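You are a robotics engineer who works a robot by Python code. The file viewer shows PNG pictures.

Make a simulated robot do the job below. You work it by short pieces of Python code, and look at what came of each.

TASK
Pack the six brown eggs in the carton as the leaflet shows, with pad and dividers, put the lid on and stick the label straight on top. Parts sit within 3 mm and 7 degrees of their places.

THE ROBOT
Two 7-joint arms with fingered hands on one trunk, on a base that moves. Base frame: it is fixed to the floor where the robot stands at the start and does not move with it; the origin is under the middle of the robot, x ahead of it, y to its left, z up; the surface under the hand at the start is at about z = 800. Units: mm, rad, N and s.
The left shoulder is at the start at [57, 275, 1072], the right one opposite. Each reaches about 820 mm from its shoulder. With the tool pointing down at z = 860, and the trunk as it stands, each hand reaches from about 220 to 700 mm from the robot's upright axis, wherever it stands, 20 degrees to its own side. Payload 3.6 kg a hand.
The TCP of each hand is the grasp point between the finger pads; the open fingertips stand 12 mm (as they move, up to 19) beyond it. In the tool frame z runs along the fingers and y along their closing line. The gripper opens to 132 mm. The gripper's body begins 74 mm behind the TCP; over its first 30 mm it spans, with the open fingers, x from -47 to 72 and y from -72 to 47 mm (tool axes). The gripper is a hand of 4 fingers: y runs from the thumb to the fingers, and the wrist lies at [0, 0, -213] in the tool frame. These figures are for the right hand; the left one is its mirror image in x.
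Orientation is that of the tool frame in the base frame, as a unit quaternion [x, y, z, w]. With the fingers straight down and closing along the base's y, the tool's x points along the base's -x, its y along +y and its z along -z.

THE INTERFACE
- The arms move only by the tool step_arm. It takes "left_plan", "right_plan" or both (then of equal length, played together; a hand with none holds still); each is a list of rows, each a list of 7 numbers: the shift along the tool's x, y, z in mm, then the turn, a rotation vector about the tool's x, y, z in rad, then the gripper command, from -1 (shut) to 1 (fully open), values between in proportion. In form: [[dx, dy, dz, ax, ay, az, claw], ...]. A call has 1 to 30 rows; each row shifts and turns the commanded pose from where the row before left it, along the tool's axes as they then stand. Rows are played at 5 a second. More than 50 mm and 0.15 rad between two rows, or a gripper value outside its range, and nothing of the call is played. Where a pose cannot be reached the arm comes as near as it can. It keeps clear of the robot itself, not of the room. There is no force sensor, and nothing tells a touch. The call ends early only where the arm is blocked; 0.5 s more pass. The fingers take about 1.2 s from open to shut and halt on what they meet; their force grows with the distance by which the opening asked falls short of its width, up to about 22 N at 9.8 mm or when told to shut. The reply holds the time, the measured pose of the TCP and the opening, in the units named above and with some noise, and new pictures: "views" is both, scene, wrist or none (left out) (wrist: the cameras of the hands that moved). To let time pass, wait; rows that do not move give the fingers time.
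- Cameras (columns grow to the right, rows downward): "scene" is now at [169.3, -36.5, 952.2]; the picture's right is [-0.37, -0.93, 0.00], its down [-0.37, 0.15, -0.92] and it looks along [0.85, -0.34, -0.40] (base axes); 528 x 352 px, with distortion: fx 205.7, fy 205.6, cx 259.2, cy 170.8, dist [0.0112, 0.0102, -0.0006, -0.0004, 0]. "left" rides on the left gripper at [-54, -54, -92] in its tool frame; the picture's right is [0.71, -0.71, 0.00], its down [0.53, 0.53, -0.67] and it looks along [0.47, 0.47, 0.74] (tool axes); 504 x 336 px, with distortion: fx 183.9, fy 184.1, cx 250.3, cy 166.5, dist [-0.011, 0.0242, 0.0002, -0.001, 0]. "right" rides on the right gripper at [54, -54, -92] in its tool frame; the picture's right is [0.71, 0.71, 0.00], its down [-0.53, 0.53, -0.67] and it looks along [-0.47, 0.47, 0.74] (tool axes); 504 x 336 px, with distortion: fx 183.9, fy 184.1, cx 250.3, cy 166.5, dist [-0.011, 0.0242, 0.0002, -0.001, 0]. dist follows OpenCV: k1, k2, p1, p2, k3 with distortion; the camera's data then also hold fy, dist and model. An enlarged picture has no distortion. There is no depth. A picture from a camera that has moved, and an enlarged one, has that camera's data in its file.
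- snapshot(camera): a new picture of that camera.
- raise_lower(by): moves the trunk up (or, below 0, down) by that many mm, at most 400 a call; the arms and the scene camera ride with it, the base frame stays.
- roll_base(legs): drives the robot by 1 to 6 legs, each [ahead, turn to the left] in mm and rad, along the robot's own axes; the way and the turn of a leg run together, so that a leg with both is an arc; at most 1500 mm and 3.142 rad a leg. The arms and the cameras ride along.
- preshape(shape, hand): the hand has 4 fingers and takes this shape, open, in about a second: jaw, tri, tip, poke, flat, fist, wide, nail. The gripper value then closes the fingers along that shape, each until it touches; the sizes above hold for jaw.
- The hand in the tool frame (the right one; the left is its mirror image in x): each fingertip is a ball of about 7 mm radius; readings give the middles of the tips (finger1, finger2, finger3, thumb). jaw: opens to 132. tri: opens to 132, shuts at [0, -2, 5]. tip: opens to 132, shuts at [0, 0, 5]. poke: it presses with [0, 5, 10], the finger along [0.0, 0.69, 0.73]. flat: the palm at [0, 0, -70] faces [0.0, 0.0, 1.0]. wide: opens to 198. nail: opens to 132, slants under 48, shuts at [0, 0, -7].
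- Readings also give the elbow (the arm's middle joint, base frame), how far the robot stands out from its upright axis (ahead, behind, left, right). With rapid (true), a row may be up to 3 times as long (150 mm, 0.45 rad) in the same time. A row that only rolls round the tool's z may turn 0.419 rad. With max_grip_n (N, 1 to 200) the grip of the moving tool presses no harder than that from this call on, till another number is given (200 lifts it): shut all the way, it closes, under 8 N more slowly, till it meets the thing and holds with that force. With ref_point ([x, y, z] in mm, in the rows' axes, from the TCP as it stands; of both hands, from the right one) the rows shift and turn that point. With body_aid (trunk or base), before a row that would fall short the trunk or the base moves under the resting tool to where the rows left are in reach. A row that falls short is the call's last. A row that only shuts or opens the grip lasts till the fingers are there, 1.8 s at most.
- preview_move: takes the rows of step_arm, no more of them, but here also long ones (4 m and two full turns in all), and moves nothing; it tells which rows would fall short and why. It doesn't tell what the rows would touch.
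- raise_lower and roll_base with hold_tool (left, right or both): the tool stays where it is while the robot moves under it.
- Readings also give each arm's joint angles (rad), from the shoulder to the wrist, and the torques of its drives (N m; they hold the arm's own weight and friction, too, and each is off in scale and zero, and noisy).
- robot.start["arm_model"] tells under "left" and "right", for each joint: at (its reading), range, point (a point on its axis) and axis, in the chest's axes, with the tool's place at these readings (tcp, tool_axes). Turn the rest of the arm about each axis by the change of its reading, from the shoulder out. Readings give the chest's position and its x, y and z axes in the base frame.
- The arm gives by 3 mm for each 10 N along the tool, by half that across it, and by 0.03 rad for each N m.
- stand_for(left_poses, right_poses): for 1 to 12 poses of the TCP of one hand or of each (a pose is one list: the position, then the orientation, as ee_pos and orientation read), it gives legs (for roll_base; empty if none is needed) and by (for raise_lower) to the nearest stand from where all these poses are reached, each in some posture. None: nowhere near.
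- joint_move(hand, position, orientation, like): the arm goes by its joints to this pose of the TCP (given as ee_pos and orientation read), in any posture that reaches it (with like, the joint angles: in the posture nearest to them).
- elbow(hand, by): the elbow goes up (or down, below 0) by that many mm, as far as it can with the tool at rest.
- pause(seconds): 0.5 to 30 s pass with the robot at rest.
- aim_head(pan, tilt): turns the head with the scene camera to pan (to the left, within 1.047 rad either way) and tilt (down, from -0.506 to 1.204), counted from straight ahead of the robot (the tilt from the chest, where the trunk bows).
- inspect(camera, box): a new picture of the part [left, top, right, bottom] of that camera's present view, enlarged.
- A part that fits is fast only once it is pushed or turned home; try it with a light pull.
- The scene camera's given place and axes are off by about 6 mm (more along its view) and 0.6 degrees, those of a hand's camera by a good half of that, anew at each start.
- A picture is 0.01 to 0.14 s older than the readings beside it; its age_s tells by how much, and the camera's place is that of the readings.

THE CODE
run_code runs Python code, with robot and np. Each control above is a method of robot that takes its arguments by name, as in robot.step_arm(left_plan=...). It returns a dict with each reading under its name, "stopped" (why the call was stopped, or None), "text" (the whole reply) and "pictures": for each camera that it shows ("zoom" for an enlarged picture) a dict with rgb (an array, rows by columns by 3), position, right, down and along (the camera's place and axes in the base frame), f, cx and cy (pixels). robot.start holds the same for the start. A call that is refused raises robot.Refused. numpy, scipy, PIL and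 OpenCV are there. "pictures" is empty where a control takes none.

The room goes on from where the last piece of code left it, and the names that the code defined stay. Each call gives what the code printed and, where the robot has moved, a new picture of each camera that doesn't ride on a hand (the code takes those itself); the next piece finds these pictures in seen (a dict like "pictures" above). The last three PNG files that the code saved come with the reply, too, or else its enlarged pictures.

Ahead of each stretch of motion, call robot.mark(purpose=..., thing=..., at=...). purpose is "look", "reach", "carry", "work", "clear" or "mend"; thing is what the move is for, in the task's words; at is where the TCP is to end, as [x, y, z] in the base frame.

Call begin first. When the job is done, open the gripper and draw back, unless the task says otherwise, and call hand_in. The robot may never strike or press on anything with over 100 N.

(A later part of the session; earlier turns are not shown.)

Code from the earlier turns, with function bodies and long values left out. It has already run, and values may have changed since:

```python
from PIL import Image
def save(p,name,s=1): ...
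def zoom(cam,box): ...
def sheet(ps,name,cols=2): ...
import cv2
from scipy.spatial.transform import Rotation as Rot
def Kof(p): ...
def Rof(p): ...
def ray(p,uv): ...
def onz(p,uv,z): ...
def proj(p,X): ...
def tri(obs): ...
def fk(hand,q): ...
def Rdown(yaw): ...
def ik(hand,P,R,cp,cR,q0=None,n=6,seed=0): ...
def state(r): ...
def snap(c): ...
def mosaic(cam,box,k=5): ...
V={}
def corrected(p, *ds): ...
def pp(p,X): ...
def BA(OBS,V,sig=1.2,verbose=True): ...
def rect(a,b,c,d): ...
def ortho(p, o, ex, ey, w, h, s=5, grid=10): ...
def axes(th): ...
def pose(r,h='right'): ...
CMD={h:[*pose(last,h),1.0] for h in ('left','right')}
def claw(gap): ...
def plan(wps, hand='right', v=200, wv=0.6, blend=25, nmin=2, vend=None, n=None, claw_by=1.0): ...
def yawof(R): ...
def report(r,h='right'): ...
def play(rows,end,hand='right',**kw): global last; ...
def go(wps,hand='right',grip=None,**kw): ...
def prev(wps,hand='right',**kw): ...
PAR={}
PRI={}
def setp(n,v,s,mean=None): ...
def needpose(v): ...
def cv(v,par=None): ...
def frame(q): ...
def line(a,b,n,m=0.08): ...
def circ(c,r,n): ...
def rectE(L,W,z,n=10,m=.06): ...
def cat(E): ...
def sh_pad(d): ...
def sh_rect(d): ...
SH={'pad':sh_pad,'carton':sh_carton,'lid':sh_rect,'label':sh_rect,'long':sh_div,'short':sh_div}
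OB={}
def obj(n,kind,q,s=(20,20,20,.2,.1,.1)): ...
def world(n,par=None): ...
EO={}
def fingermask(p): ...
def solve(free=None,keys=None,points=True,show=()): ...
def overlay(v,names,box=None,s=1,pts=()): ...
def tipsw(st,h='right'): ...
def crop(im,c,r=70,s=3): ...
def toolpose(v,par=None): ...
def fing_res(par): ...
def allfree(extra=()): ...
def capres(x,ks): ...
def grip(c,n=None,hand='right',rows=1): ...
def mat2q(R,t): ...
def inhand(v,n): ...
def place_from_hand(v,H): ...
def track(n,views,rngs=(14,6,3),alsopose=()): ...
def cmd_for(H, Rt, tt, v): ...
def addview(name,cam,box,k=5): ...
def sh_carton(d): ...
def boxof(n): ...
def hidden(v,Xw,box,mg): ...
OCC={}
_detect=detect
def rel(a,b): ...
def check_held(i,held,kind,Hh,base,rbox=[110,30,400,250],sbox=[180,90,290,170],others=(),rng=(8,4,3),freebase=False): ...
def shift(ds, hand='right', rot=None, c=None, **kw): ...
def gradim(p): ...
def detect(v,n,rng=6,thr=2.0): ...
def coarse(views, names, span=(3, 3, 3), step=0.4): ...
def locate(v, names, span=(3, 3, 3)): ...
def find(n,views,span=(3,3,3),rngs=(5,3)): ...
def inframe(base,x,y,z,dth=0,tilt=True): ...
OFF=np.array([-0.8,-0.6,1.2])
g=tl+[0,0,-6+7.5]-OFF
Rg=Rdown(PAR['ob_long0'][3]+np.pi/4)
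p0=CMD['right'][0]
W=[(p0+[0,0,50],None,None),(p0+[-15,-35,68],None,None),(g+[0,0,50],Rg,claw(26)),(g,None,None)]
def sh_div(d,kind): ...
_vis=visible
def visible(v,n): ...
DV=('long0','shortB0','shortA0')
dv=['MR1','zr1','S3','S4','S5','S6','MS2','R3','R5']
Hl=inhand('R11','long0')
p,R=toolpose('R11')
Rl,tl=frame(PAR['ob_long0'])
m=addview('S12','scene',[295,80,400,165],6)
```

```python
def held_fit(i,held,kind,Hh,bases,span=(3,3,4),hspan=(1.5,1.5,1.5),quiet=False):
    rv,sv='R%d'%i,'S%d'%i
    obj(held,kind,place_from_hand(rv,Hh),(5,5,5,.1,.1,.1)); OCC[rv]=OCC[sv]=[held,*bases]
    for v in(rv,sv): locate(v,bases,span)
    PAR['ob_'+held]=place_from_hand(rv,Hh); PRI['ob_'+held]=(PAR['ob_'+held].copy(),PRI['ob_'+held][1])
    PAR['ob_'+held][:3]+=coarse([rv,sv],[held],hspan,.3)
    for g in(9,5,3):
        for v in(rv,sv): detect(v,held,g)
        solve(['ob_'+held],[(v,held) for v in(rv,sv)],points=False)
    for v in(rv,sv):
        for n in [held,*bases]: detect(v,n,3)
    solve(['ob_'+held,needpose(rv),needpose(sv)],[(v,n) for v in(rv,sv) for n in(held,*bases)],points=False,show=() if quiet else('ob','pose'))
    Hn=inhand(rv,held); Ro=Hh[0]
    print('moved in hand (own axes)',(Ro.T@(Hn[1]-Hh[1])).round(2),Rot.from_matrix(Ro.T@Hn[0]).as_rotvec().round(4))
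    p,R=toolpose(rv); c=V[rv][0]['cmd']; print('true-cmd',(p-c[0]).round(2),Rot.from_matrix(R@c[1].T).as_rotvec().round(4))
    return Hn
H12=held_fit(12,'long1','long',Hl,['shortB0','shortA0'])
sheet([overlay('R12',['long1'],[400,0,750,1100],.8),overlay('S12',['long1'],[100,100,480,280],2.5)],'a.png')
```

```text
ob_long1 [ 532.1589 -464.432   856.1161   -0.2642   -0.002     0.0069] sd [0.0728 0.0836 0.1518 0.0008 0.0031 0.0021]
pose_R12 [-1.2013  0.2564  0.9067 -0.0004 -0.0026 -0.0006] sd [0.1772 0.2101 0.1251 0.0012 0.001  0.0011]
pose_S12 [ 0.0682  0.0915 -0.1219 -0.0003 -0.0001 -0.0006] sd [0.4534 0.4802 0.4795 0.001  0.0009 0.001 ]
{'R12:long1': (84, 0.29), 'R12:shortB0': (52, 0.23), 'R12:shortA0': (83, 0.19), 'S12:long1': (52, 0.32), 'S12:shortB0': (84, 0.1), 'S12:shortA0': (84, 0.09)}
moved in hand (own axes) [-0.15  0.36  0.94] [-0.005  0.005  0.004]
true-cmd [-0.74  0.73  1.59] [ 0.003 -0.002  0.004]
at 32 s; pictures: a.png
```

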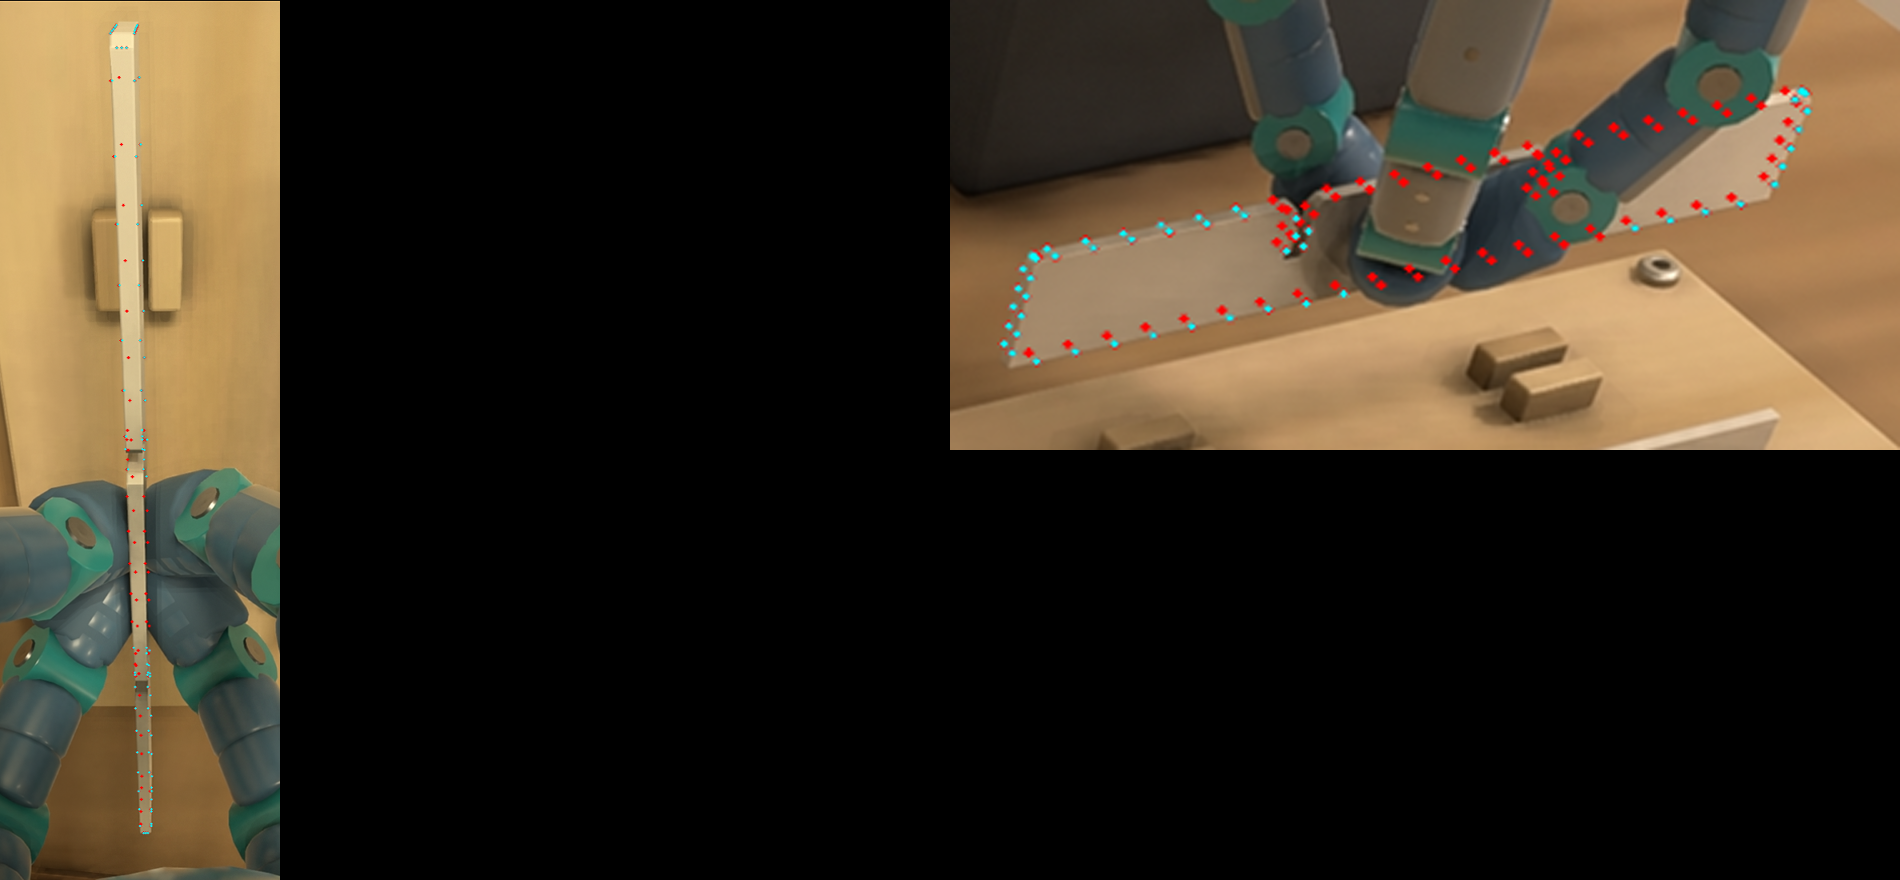

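```python
OFFC=(np.array([-1.9,-0.3,1.3]),np.array([-0.0015,-0.003,0.0025]))
def cmd_off(H,Rt,tt,off):
    Rtool=Rt@H[0].T; return tt-Rtool@H[1]-off[0],Rot.from_rotvec(-off[1]).as_matrix()@Rtool
Rc,tc=frame(PAR['ob_carton1']); cp_,cR_=cmd_off(H12,Rc,tc+[0,0,23],OFFC); p0=CMD['right'][0]
r=go([(p0+[3,25,25],None,None),(cp_+[0,0,35],cR_,None),(cp_,None,None)],v=140,blend=15)
addview('R13','right',[130,10,380,260],5); addview('S13','scene',[180,90,290,170],6)
H13=held_fit(13,'long2','long',H12,['carton1','padF'])
def ends(n,base,xs,z=-20):
    Ra,ta=frame(PAR['ob_'+n]);Rb,tb=frame(PAR['ob_'+base]); rel(n,base)
    for x in xs: print('  lower edge at',x,(Rb.T@(ta+Ra@[x,0,z]-tb)).round(2))
ends('long2','carton1',(-73,73))
Image.fromarray(overlay('R13',['long2','carton1'])).save('r.png');Image.fromarray(overlay('S13',['long2'],None,1.5)).save('s2.png')
```

```text
t 35.8 stopped None | pos [ 652.1 -214.3  849.9] err [ 1.  -1.3  2.6] roterr [0.    0.003 0.006] gap 4.1
  tips [[7.9, 0.1, 4.5], [-0.3, 7.7, 4.8], [-8.7, -0.9, 4.5], [0.3, -7.5, 4.4]] q [1.009, 0.651, -1.264, 1.307, 1.236, -1.29, -1.033] elbow [449.3, -401.9, 1155.0]
["right joints allow a turn about the tool's z of: [4.887, -1.92]"]
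ob_long2 [ 651.6544 -213.5985  851.1992   -0.4688    0.0233   -0.001 ] sd [0.0777 0.0573 0.1272 0.0007 0.0031 0.0019]
pose_R13 [-0.0383  0.0546  0.2342 -0.0001 -0.0001 -0.0001] sd [0.216  0.1504 0.0625 0.0011 0.0013 0.0011]
pose_S13 [-0.0414 -0.0686  0.4722  0.0002 -0.     -0.0004] sd [0.4938 0.4618 0.3796 0.001  0.001  0.0009]
{'R13:long2': (89, 0.32), 'R13:carton1': (73, 0.37), 'S13:long2': (59, 0.27), 'S13:carton1': (97, 0.12)}
moved in hand (own axes) [-0.01  0.02  0.16] [ 0.029 -0.001 -0.001]
true-cmd [ 0.32 -0.41  2.93] [0.001 0.002 0.005]
long2 in carton1 [-0.92  2.06 24.79] [ 0.023 -0.001  0.002]
  lower edge at -73 [-73.9    2.37   4.72]
  lower edge at 73 [72.1   2.67  4.86]
at 36 s; pictures: scene, r.png, s2.png
```

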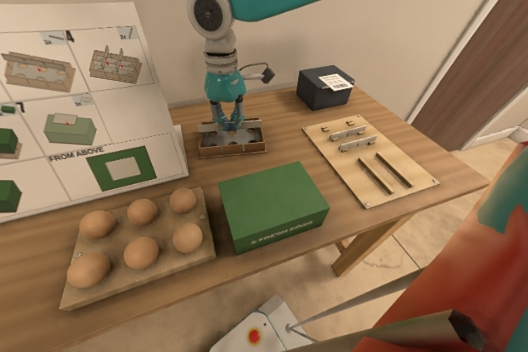

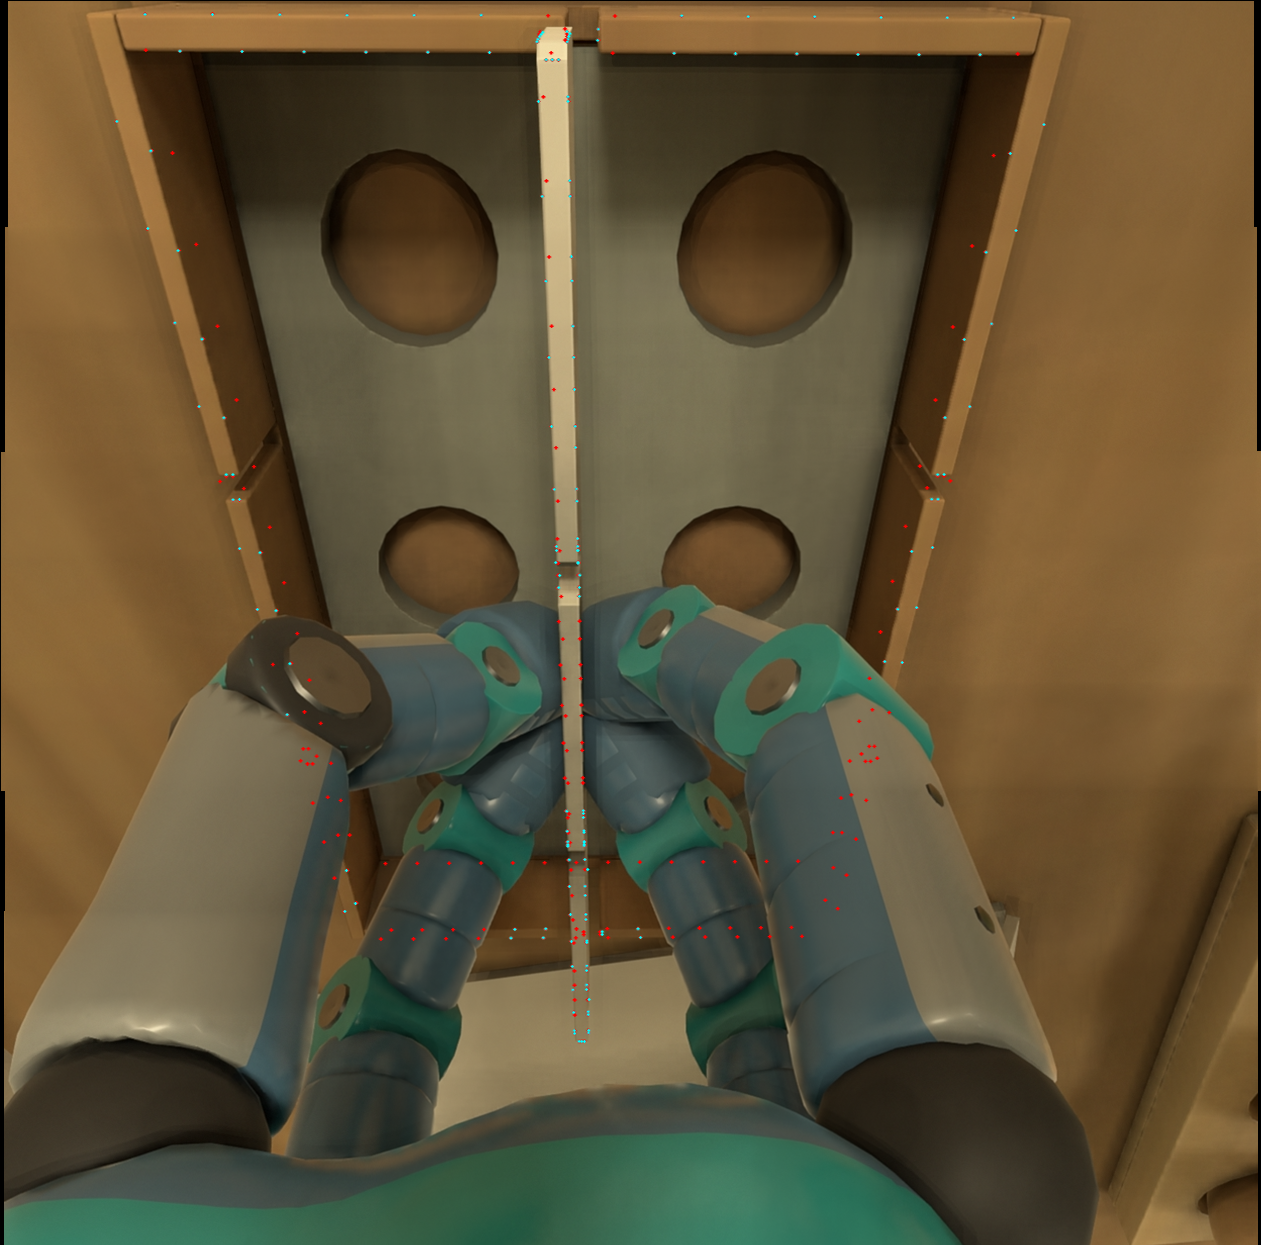

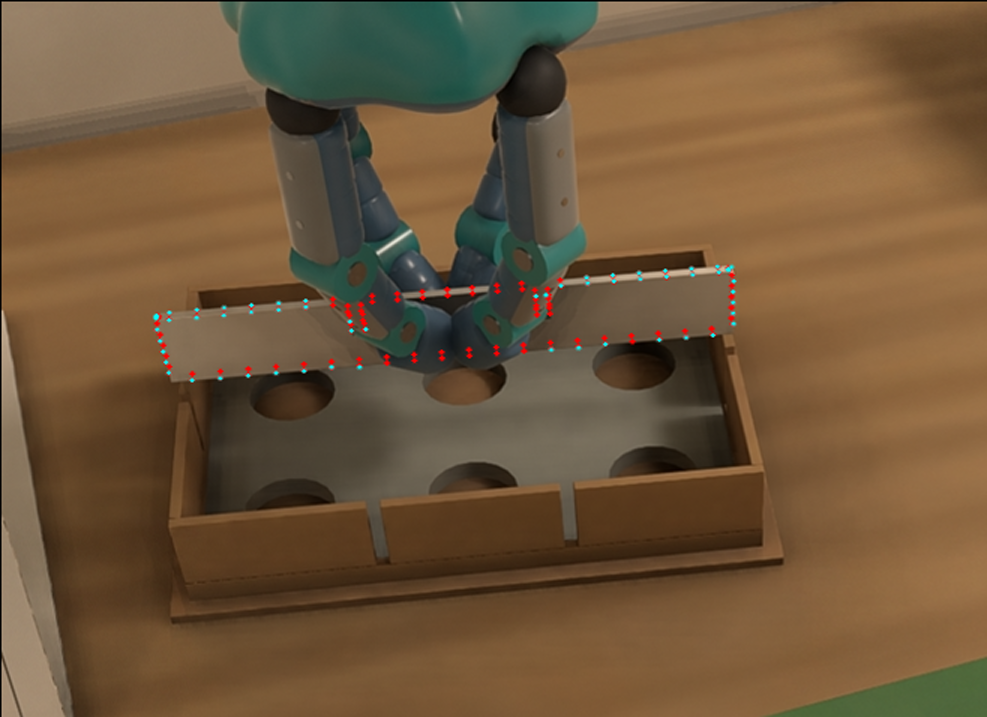

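```python
_vis2=visible
def visible(v,n):
    ok=_vis2(v,n)
    if OB[n] in('long','short'):
        R,t=frame(PAR['ob_'+n]); o=R.T@(cv(v)['position']-t); Xo,T=SH[OB[n]](PAR['dim_'+OB[n]])
        if abs(o[1])<12:   # seen edge on: keep the top and the near end only
            ok&=(Xo[:,2]>-0.1)|((np.abs(Xo[:,0])>PAR['dim_'+OB[n]][0]/2-.1)&(Xo[:,0]*o[0]>0))
    return ok
H12b=held_fit(12,'long1','long',Hl,['shortB0','shortA0'],quiet=True)
H13=held_fit(13,'long2','long',H12b,['carton1','padF']); ends('long2','carton1',(-73,73))
sheet([overlay('R13',['long2','carton1'],[490,0,650,110],5),overlay('R13',['long2','carton1'],[500,900,660,1060],4)],'a.png')
```

```text
moved in hand (own axes) [-0.16  0.34  0.91] [-0.002  0.006  0.004]
true-cmd [-0.73  0.72  1.6 ] [ 0.003 -0.002  0.004]
ob_long2 [ 651.6319 -213.6209  851.2664   -0.4684    0.0056   -0.0011] sd [0.0797 0.0587 0.1272 0.0008 0.0054 0.0018]
pose_R13 [-0.0223  0.0334  0.2285 -0.0003 -0.0002 -0.0001] sd [0.2158 0.1505 0.0625 0.0011 0.0013 0.0011]
pose_S13 [-0.0473 -0.0956  0.4204  0.0001  0.     -0.0005] sd [0.4939 0.4617 0.3802 0.001  0.001  0.001 ]
{'R13:long2': (48, 0.28), 'R13:carton1': (73, 0.35), 'S13:long2': (59, 0.2), 'S13:carton1': (97, 0.12)}
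moved in hand (own axes) [0.03 0.04 0.25] [ 0.008 -0.002 -0.001]
true-cmd [ 0.32 -0.41  2.93] [0.001 0.002 0.005]
long2 in carton1 [-0.89  2.05 24.85] [ 0.006 -0.001  0.003]
  lower edge at -73 [-73.86   1.98   4.77]
  lower edge at 73 [72.14  2.34  4.94]
at 36 s; pictures: a.png
```

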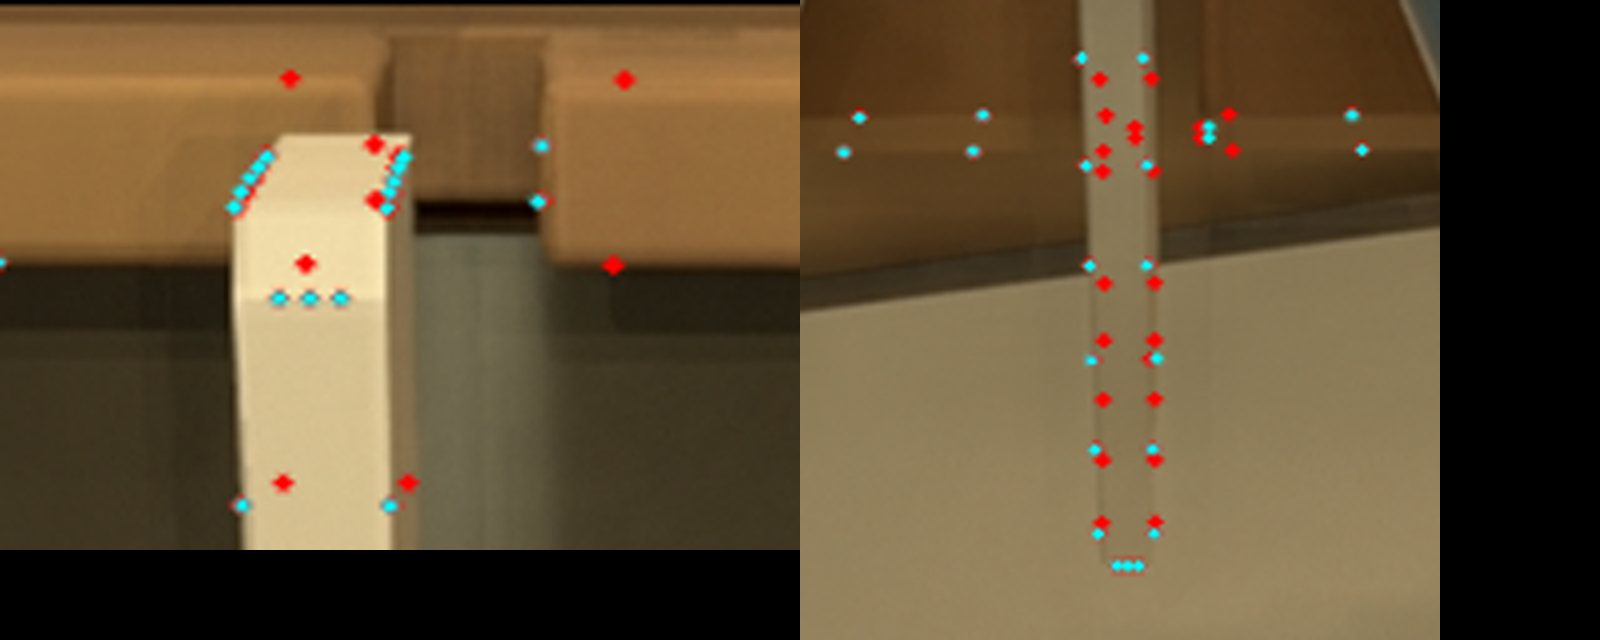

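```python
e=Rc@np.array([0.9,-2.15,0])
r=shift([e*.6,e+[0,0,-.8],e+[0,0,-2.3],e+[0,0,-3.6]],rot=[0,0,-0.0025])
def look(i,held,kind,Hh,bases,xs,rbox=[130,10,380,260],sbox=[180,90,290,175]):
    addview('R%d'%i,'right',rbox,5); addview('S%d'%i,'scene',sbox,6)
    Hn=held_fit(i,held,kind,Hh,bases,hspan=(.6,.6,.6)); ends(held,bases[0],xs); return Hn
H14=look(14,'long3','long',H13,['carton1','padF'],(-73,73))
sheet([overlay('R14',['long3','carton1'],[490,0,650,110],5),overlay('R14',['long3','carton1'],[500,900,660,1060],4)],'a.png')
```

```text
t 36.8 stopped None | pos [ 649.2 -212.6  845.1] err [0.4 0.3 1.4] roterr [0.    0.003 0.   ] gap 4.1
  tips [[7.9, 0.1, 4.5], [-0.3, 7.7, 4.8], [-8.7, -0.9, 4.5], [0.3, -7.5, 4.4]] q [1.002, 0.649, -1.265, 1.309, 1.229, -1.285, -1.021] elbow [452.2, -403.7, 1151.7]
["right joints allow a turn about the tool's z of: [4.887, -1.92]"]
ob_long3 [ 649.1472 -212.6626  847.024    -0.4756    0.004    -0.0037] sd [0.0804 0.0579 0.1416 0.0008 0.0057 0.002 ]
pose_R14 [-0.6758  0.3637 -0.0584 -0.0015 -0.0014 -0.0002] sd [0.2249 0.1387 0.0584 0.001  0.0014 0.0011]
pose_S14 [-0.0516 -0.0838  0.5227  0.0003  0.     -0.0004] sd [0.4895 0.4644 0.3778 0.001  0.001  0.0011]
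{'R14:long3': (48, 0.31), 'R14:carton1': (68, 0.33), 'S14:long3': (43, 0.23), 'S14:carton1': (94, 0.13)}
moved in hand (own axes) [-0.03  0.04  0.01] [-0.001 -0.003  0.   ]
true-cmd [0.11 0.36 2.28] [0.002 0.003 0.   ]
long3 in carton1 [-0.61 -0.6  20.61] [ 0.004 -0.004 -0.005]
  lower edge at -73 [-73.54  -0.17   0.34]
  lower edge at 73 [72.46 -0.87  0.88]
at 37 s; pictures: scene, a.png
```

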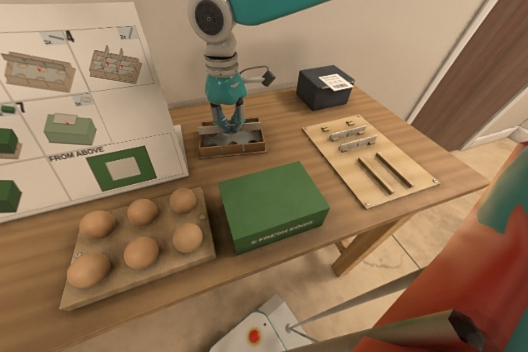

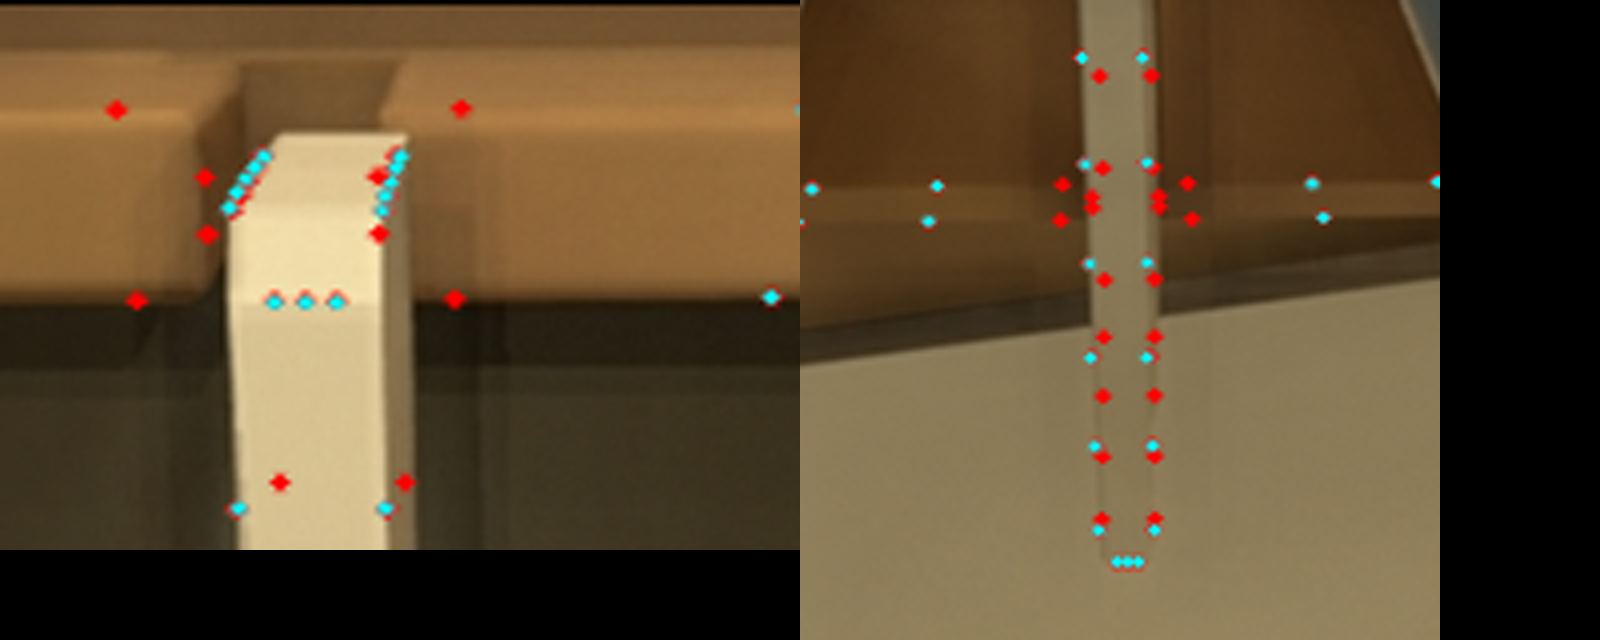

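```python
e=Rc@np.array([0.5,0.5,0])
r=shift([e,e+[0,0,-.6],e+[0,0,-1.5],e+[0,0,-2.4]],rot=[0,0,0.0035])
H15=look(15,'long4','long',H14,['carton1','padF'],(-73,73))
sheet([overlay('R15',['long4','carton1'],[490,0,650,110],5),overlay('S15',[],None,1.4)],'a.png')
```

```text
t 37.9 stopped None | pos [ 648.2 -214.4  842.6] err [-0.8 -0.9  1.3] roterr [ 0.     0.003 -0.003] gap 4.1
  tips [[7.9, 0.1, 4.5], [-0.3, 7.7, 4.8], [-8.7, -0.9, 4.5], [0.3, -7.5, 4.4]] q [0.997, 0.649, -1.267, 1.306, 1.227, -1.279, -1.023] elbow [447.8, -403.5, 1150.9]
["right joints allow a turn about the tool's z of: [4.887, -1.92]"]
ob_long4 [ 648.8956 -213.7268  844.5314   -0.4713    0.0065   -0.0118] sd [0.0787 0.0562 0.1422 0.0009 0.0055 0.002 ]
pose_R15 [ 0.119   0.7152 -0.1407 -0.0014  0.0003 -0.0002] sd [0.2213 0.1334 0.057  0.001  0.0014 0.0011]
pose_S15 [-0.1124 -0.127   0.5628  0.0006 -0.0001 -0.0005] sd [0.4847 0.4667 0.3771 0.001  0.001  0.001 ]
{'R15:long4': (48, 0.31), 'R15:carton1': (68, 0.26), 'S15:long4': (43, 0.28), 'S15:carton1': (98, 0.13)}
moved in hand (own axes) [-0.11 -0.02  0.01] [ 0.002 -0.008  0.004]
true-cmd [-0.4  -0.13  2.18] [ 0.001  0.002 -0.003]
long4 in carton1 [ 0.45 -0.34 18.12] [ 0.006 -0.012 -0.001]
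  lower edge at -73 [-72.31  -0.18  -2.74]
  lower edge at 73 [73.68 -0.25 -1.02]
at 38 s; pictures: scene, a.png
```

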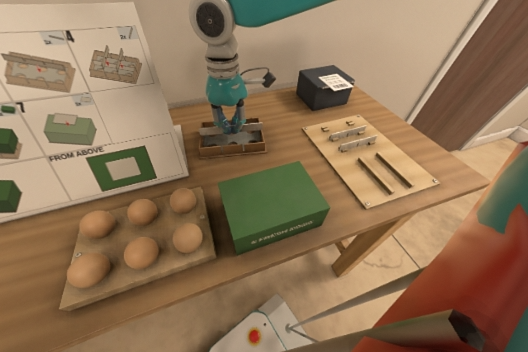

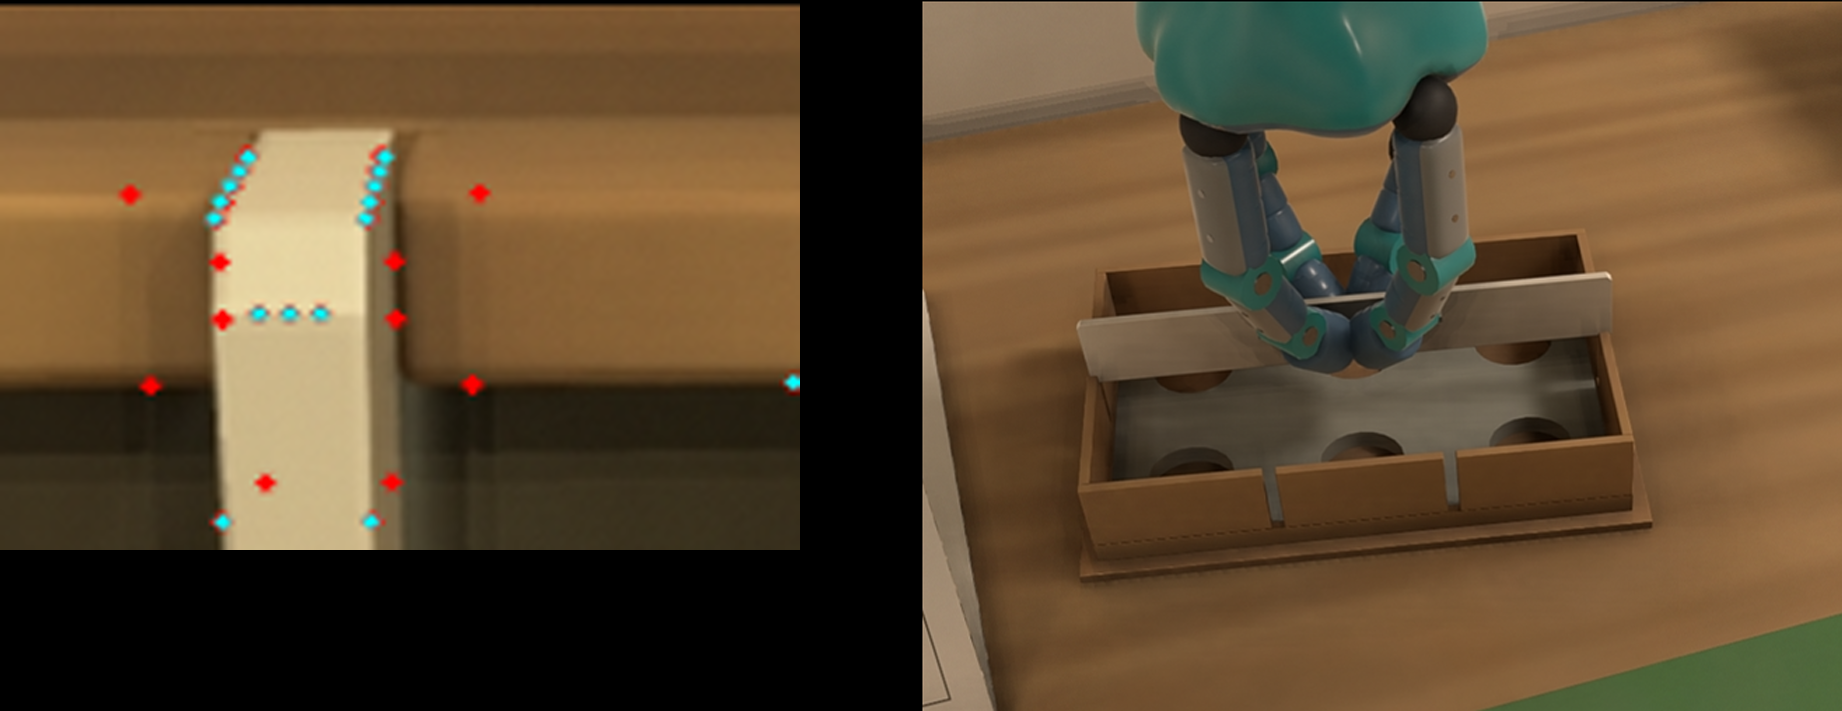

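```python
e=Rc@np.array([-0.3,0.3,0])
r=shift([e+[0,0,-1.5],e+[0,0,-4],e+[0,0,-7],e+[0,0,-9]])
H16=look(16,'long5','long',H15,['carton1','padF'],(-73,73))
sheet([overlay('R16',['long5','carton1'],[490,0,650,110],5),overlay('S16',[],None,1.4)],'a.png')
```

```text
t 39.1 stopped None | pos [ 646.9 -214.1  834.1] err [-2.5 -0.7  1.8] roterr [ 0.     0.003 -0.003] gap 4.1
  tips [[7.9, 0.1, 4.5], [-0.1, 7.3, 5.1], [-8.7, -0.9, 4.5], [0.3, -7.5, 4.4]] q [0.988, 0.634, -1.271, 1.281, 1.22, -1.265, -1.033] elbow [447.9, -396.1, 1146.6]
["right joints allow a turn about the tool's z of: [4.887, -1.92]"]
ob_long5 [ 649.3008 -214.0095  835.5442   -0.4721    0.016    -0.0041] sd [0.071  0.0536 0.1476 0.0009 0.0142 0.0022]
pose_R16 [-1.3115 -0.5295 -0.3364 -0.0008  0.0006 -0.0031] sd [0.2099 0.1172 0.0517 0.0009 0.0014 0.0011]
pose_S16 [-0.0631 -0.4622  0.9323  0.0012 -0.0002 -0.002 ] sd [0.4812 0.4555 0.3754 0.001  0.001  0.0011]
{'R16:long5': (40, 0.24), 'R16:carton1': (67, 0.36), 'S16:long5': (35, 0.18), 'S16:carton1': (111, 0.19)}
moved in hand (own axes) [ 0.08 -0.01  0.07] [ 0.009  0.009 -0.003]
true-cmd [-0.35 -0.48  2.13] [ 0.     0.002 -0.001]
long5 in carton1 [0.52 0.15 9.13] [ 0.016 -0.004 -0.001]
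  lower edge at -73 [-72.4    0.56 -11.16]
  lower edge at 73 [ 73.6    0.37 -10.57]
at 39 s; pictures: scene, a.png
```

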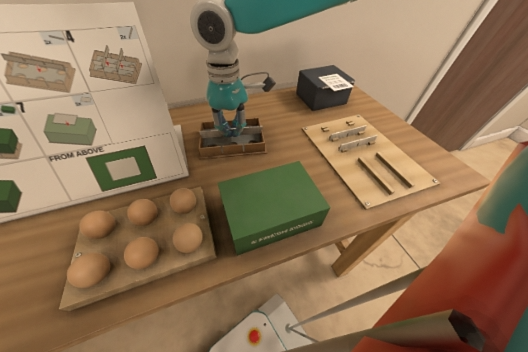

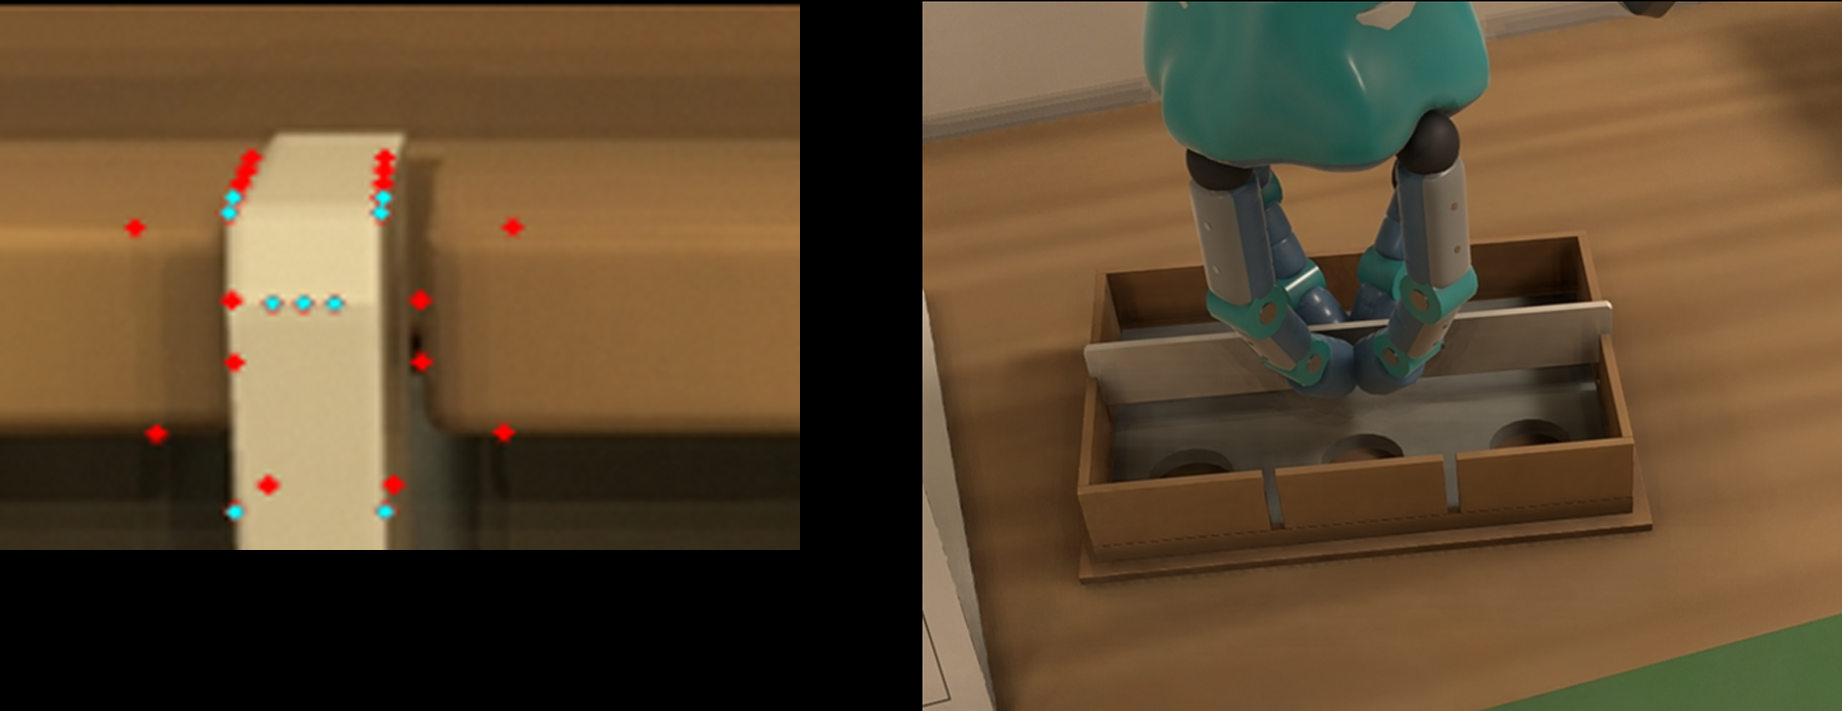

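```python
e=Rc@np.array([-0.5,-0.1,0])
r=shift([e+[0,0,-2],e+[0,0,-5],e+[0,0,-8],e+[0,0,-9.9]])
H17=look(17,'long6','long',H16,['carton1','padF'],(-73,73))
sheet([overlay('R17',['long6','carton1'],[490,0,650,110],5),overlay('S17',[],None,1.4)],'a.png')
```

```text
t 40.4 stopped None | pos [ 648.8 -212.6  826. ] err [-0.8  0.3  3.6] roterr [ 0.     0.003 -0.003] gap 4.1
  tips [[7.9, 0.1, 4.5], [-0.1, 8.2, 5.0], [-8.7, -0.9, 4.5], [0.3, -7.5, 4.4]] q [0.979, 0.618, -1.274, 1.253, 1.213, -1.25, -1.045] elbow [448.9, -392.8, 1142.0]
["right joints allow a turn about the tool's z of: [4.887, -1.92]"]
Traceback (most recent call last):
  File "code35", line 6, in look
    Hn=held_fit(i,held,kind,Hh,bases,hspan=(.6,.6,.6)); ends(held,bases[0],xs); return Hn
  File "code32", line 10, in held_fit
    solve(['ob_'+held],[(v,held) for v in(rv,sv)],points=False)
    ~~~~~^^^^^^^^^^^^^^^^^^^^^^^^^^^^^^^^^^^^^^^^^^^^^^^^^^^^^^
  File "code14", line 91, in solve
    s=least_squares(f,(np.concatenate([PAR[n] for n in free])-mu)/sc,max_nfev=25,x_scale='jac')
  File "code14", line 89, in f
    r=np.concatenate(r); r=np.sign(r)*np.sqrt(np.log1p(r**2))*0.8
ValueError: need at least one array to concatenate
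at 40 s; pictures: scene, 442_zoom.png, 443_zoom.png, 444_zoom.png
```

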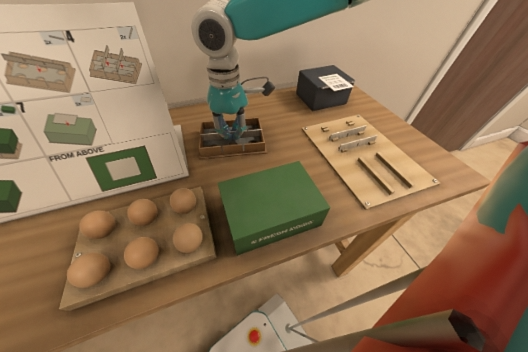

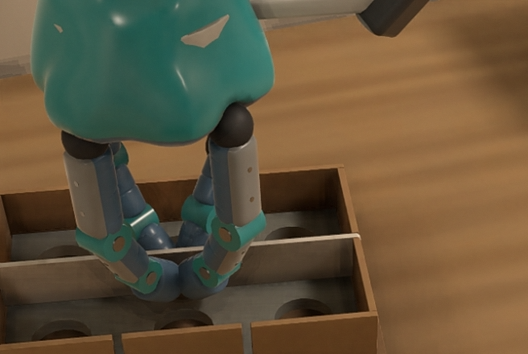

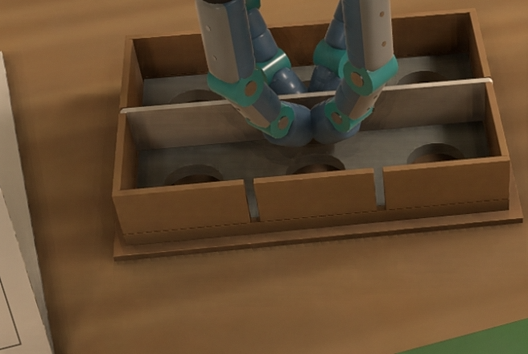

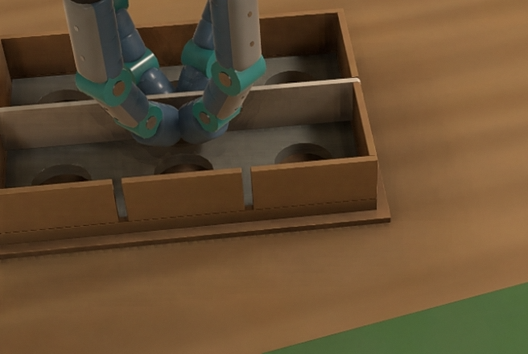

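```python
def visible(v,n):
    Xw=world(n)[0]; hid=np.zeros(len(Xw),bool); k=OB[n]
    for o in OCC.get(v,[]):
        if not o or o==n or (OB[o]==k and k in('carton','pad')): continue
        if OB[o]=='carton':
            R,t,lo,hi=boxof(o); hh=np.zeros(len(Xw),bool)
            for a in(0,1):
                l,h_=lo.copy(),hi.copy(); h_[a]=lo[a]+3; hh|=hidden(v,Xw,(R,t,l,h_),.5)
                l,h_=lo.copy(),hi.copy(); l[a]=hi[a]-3; hh|=hidden(v,Xw,(R,t,l,h_),.5)
            hid|=hh&(Xw[:,2]<t[2]-1.5)
        else:
            R,t,lo,hi=boxof(o); hid|=hidden(v,Xw,(R,t,lo,hi),1.0 if OB[o]!='pad' else -.3)
    Xo,T=SH[k](PAR['dim_'+k])
    if k=='carton':
        hid[112:168]|=hidden(v,Xw,boxof(n),1.0)[112:168]
        hid[:112]|=((np.abs(Xo[:,1])<3.5)|(np.abs(np.abs(Xo[:,0])-24.2)<3.5))[:112]
    if k in('long','short'):
        hid|=hidden(v,Xw,boxof(n),-0.15)
        R,t=frame(PAR['ob_'+n]); o=R.T@(cv(v)['position']-t)
        if abs(o[1])<12: hid|=~((Xo[:,2]>-0.1)|((np.abs(Xo[:,0])>PAR['dim_'+k][0]/2-.1)&(Xo[:,0]*o[0]>0)))
    return ~hid
def refit_carton(new,old,views):
    obj(new,'carton',PAR['ob_'+old].copy(),(2,2,.02,.02))
    for v in views: OCC[v]=[new if o==old else o for o in OCC.get(v,[old])]; PAR[needpose(v)][:]=0; locate(v,[new],(3,3,4))
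    for g in(4,3):
        solve(['ob_'+new]+[needpose(v) for v in views],[(v,new) for v in views],points=False)
        for v in views: detect(v,new,g)
    solve(['ob_'+new]+[needpose(v) for v in views],[(v,new) for v in views],points=False); print(new,np.array2string(PAR['ob_'+new],precision=4))
refit_carton('carton2','carton1',['R17','S17'])
H17=held_fit(17,'long6','long',H16,['carton2'],hspan=(.9,.6,.9)); ends('long6','carton2',(-73,73))
sheet([overlay('R17',['long6','carton2'],[490,0,650,110],5),overlay('S17',['long6'],None,1.4)],'a.png')
Image.fromarray(overlay('R17',['long6','carton2'])).save('r.png')
```

```text
carton2 [ 648.8666 -213.6915  826.4137   -0.4726]
ob_long6 [ 648.5879 -213.6308  826.4219   -0.4724    0.0206   -0.0006] sd [0.0626 0.052  0.1465 0.0008 0.0149 0.0021]
pose_R17 [ 0.1504 -0.141   0.1709 -0.0007  0.0019 -0.0016] sd [0.1965 0.1062 0.0478 0.0009 0.0014 0.001 ]
pose_S17 [ 0.043  -0.1629  0.5563  0.0004  0.0005 -0.0011] sd [0.4805 0.4531 0.3691 0.001  0.001  0.0011]
{'R17:long6': (38, 0.11), 'R17:carton2': (63, 0.3), 'S17:long6': (47, 0.21), 'S17:carton2': (119, 0.14)}
moved in hand (own axes) [-0.01 -0.02 -0.08] [0.005 0.003 0.001]
true-cmd [-1.18 -0.61  2.99] [ 0.001  0.002 -0.002]
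long6 in carton2 [ 0.07 -0.28  0.01] [ 0.021 -0.001  0.   ]
  lower edge at -73 [-72.92   0.12 -20.03]
  lower edge at 73 [ 73.08   0.15 -19.95]
at 40 s; pictures: a.png, r.png
```

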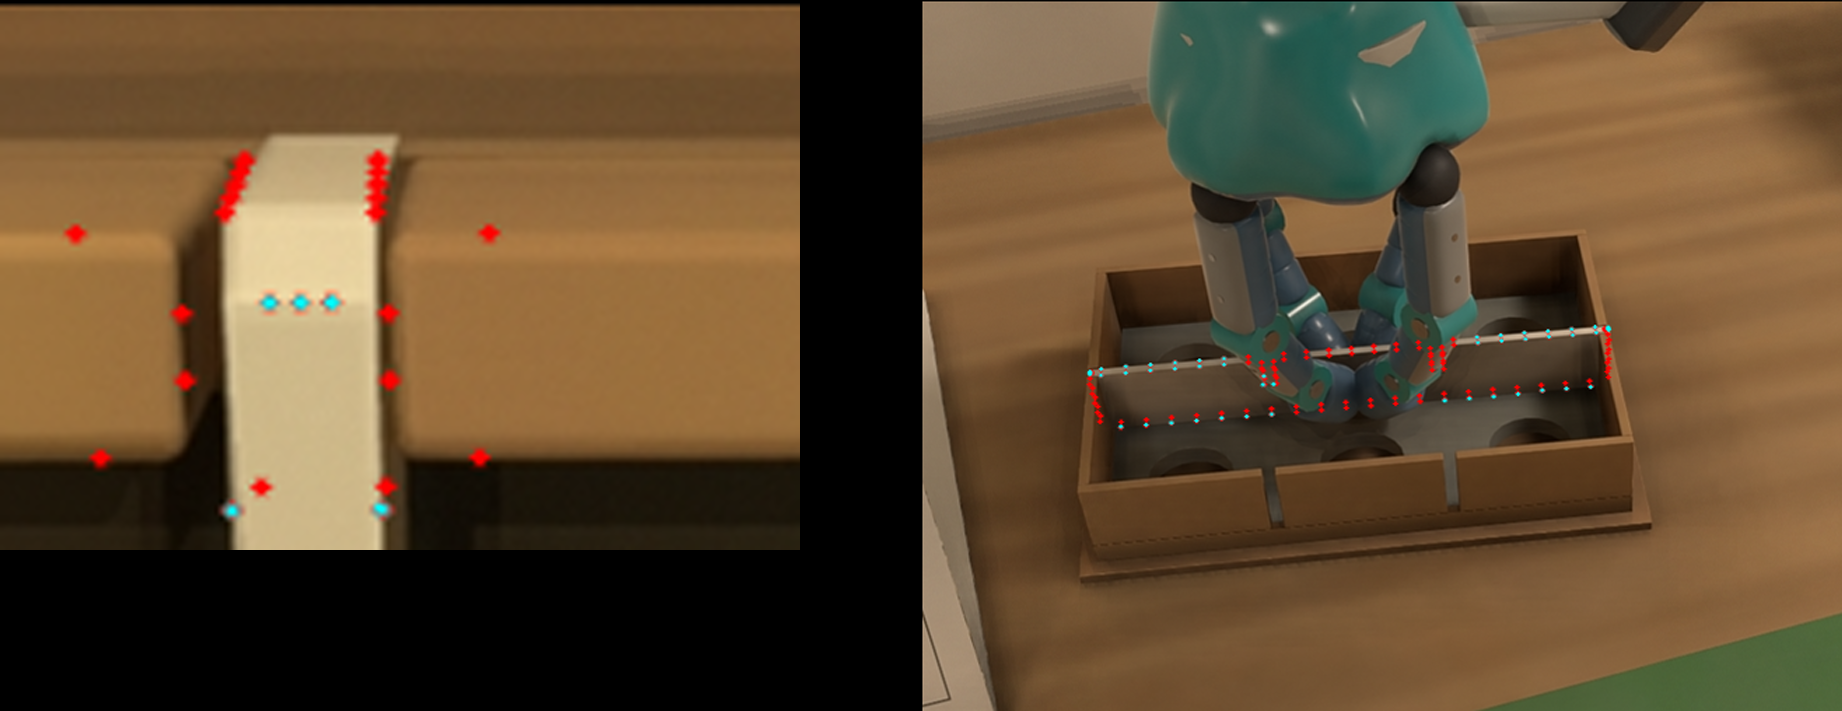

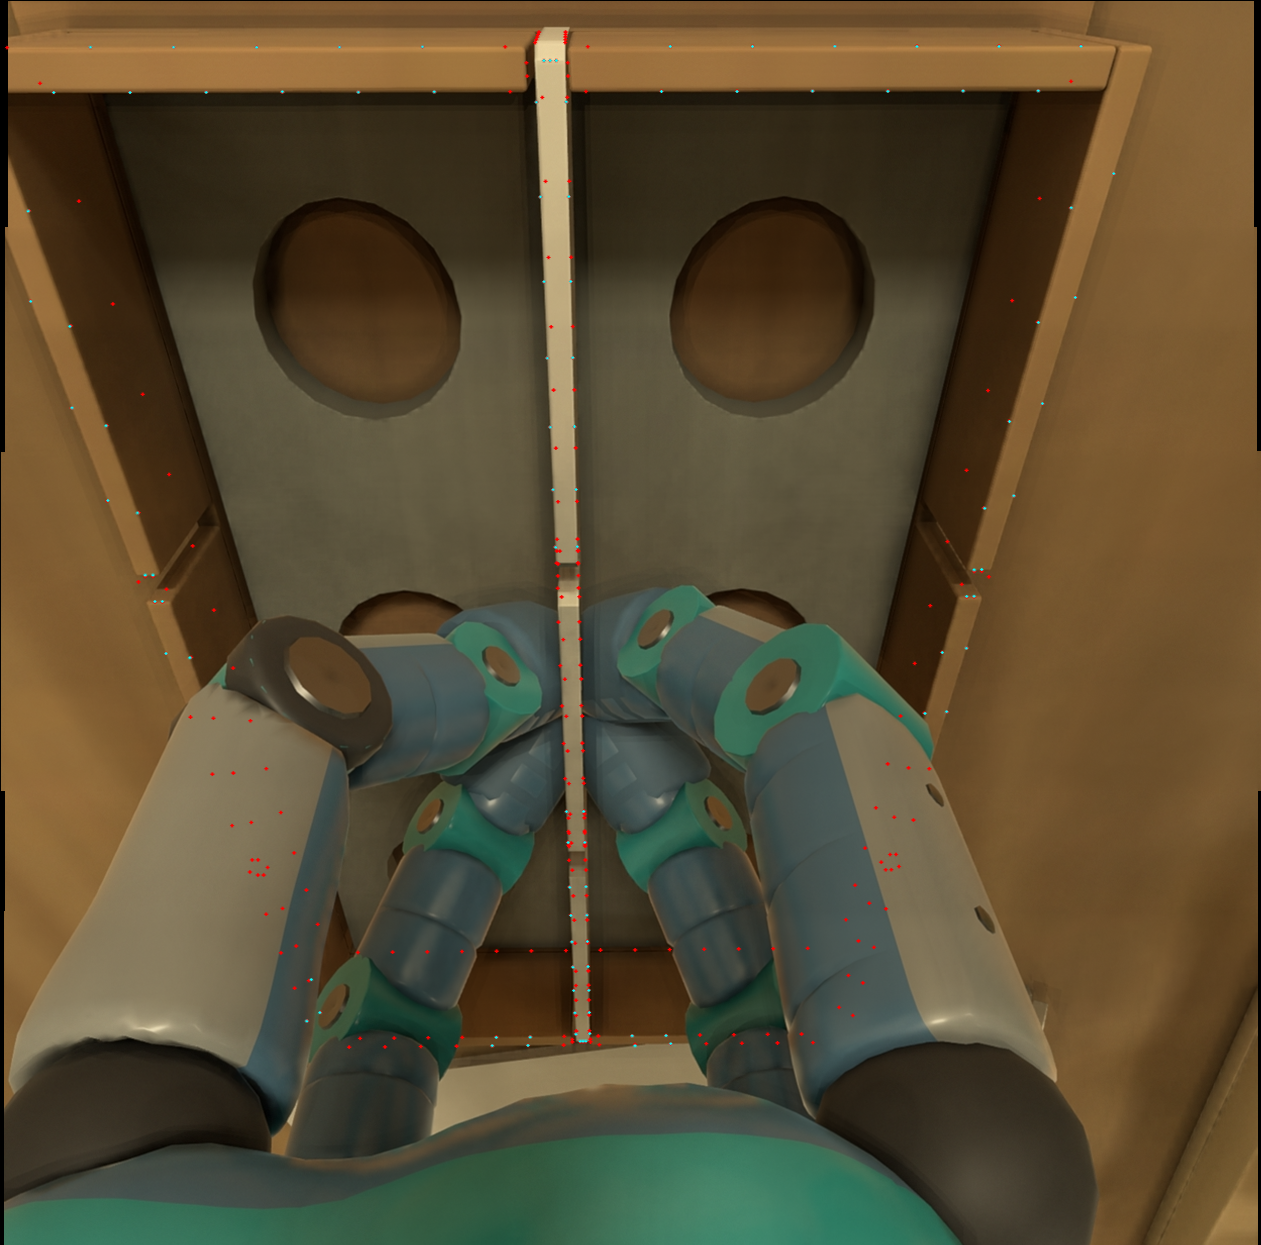

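```python
robot.mark(purpose='clear',thing='long divider',at=[649,-213,860])
r=grip(claw(22))
Rs,ts=frame(PAR['ob_shortB0']); g=ts+Rs@[24.3,0,1.9]-np.array([-0.7,-0.4,1.0]); Rg=Rdown(PAR['ob_shortB0'][3]+np.pi/4)
p0=CMD['right'][0]
robot.mark(purpose='reach',thing='first short divider',at=[float(a) for a in g])
r=go([(p0+[0,0,42],None,None),(g+[0,0,42],Rg,claw(24)),(g,None,None)],v=170,blend=16)
addview('R18','right',[130,10,380,260],5); addview('S18','scene',[180,80,410,180],6)
OCC['R18']=OCC['S18']=['shortB0','shortA0']
for v in('R18','S18'): print(locate(v,['shortB0','shortA0'],(3,3,4)))
p,R=toolpose('R18'); print('tool in divider frame',Rs.T@(p-ts),Rot.from_matrix(R@Rg.T).as_rotvec())
Image.fromarray(overlay('R18',['shortB0'],None,.8)).save('r.png'); save(V['S18'][0],'s2.png')
```

```text
t 41.5 stopped None | pos [ 649.  -213.6  824.8] err [-0.6 -0.7  2.4] roterr [ 0.     0.003 -0.003] gap 22.4
  tips [[18.1, -0.2, 4.9], [-0.2, 17.8, 4.7], [-19.0, 0.1, 4.5], [-0.2, -17.7, 5.6]] q [0.977, 0.616, -1.276, 1.25, 1.211, -1.248, -1.045] elbow [446.7, -397.1, 1139.5]
["right joints allow a turn about the tool's z of: [4.887, -1.92]"]
t 45.2 stopped None | pos [ 488.4 -479.2  826.9] err [ 0.7 -1.4  2.5] roterr [0.002 0.001 0.002] gap 24.0
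  tips [[18.1, -0.2, 4.9], [-0.2, 17.8, 4.7], [-19.0, 0.1, 4.5], [-0.2, -17.7, 5.6]] q [0.607, 1.403, -1.29, 1.751, 1.307, -0.895, -1.52] elbow [289.3, -574.8, 1227.2]
["right joints allow a turn about the tool's z of: [4.538, -1.396]"]
[ 0.205 -0.243 -0.945  0.001 -0.001  0.002]
[ 0.134 -0.006  0.085 -0.     0.    -0.   ]
tool in divider frame [23.949  0.221  3.934] [0.001 0.003 0.   ]
at 45 s; pictures: scene, r.png, s2.png
```

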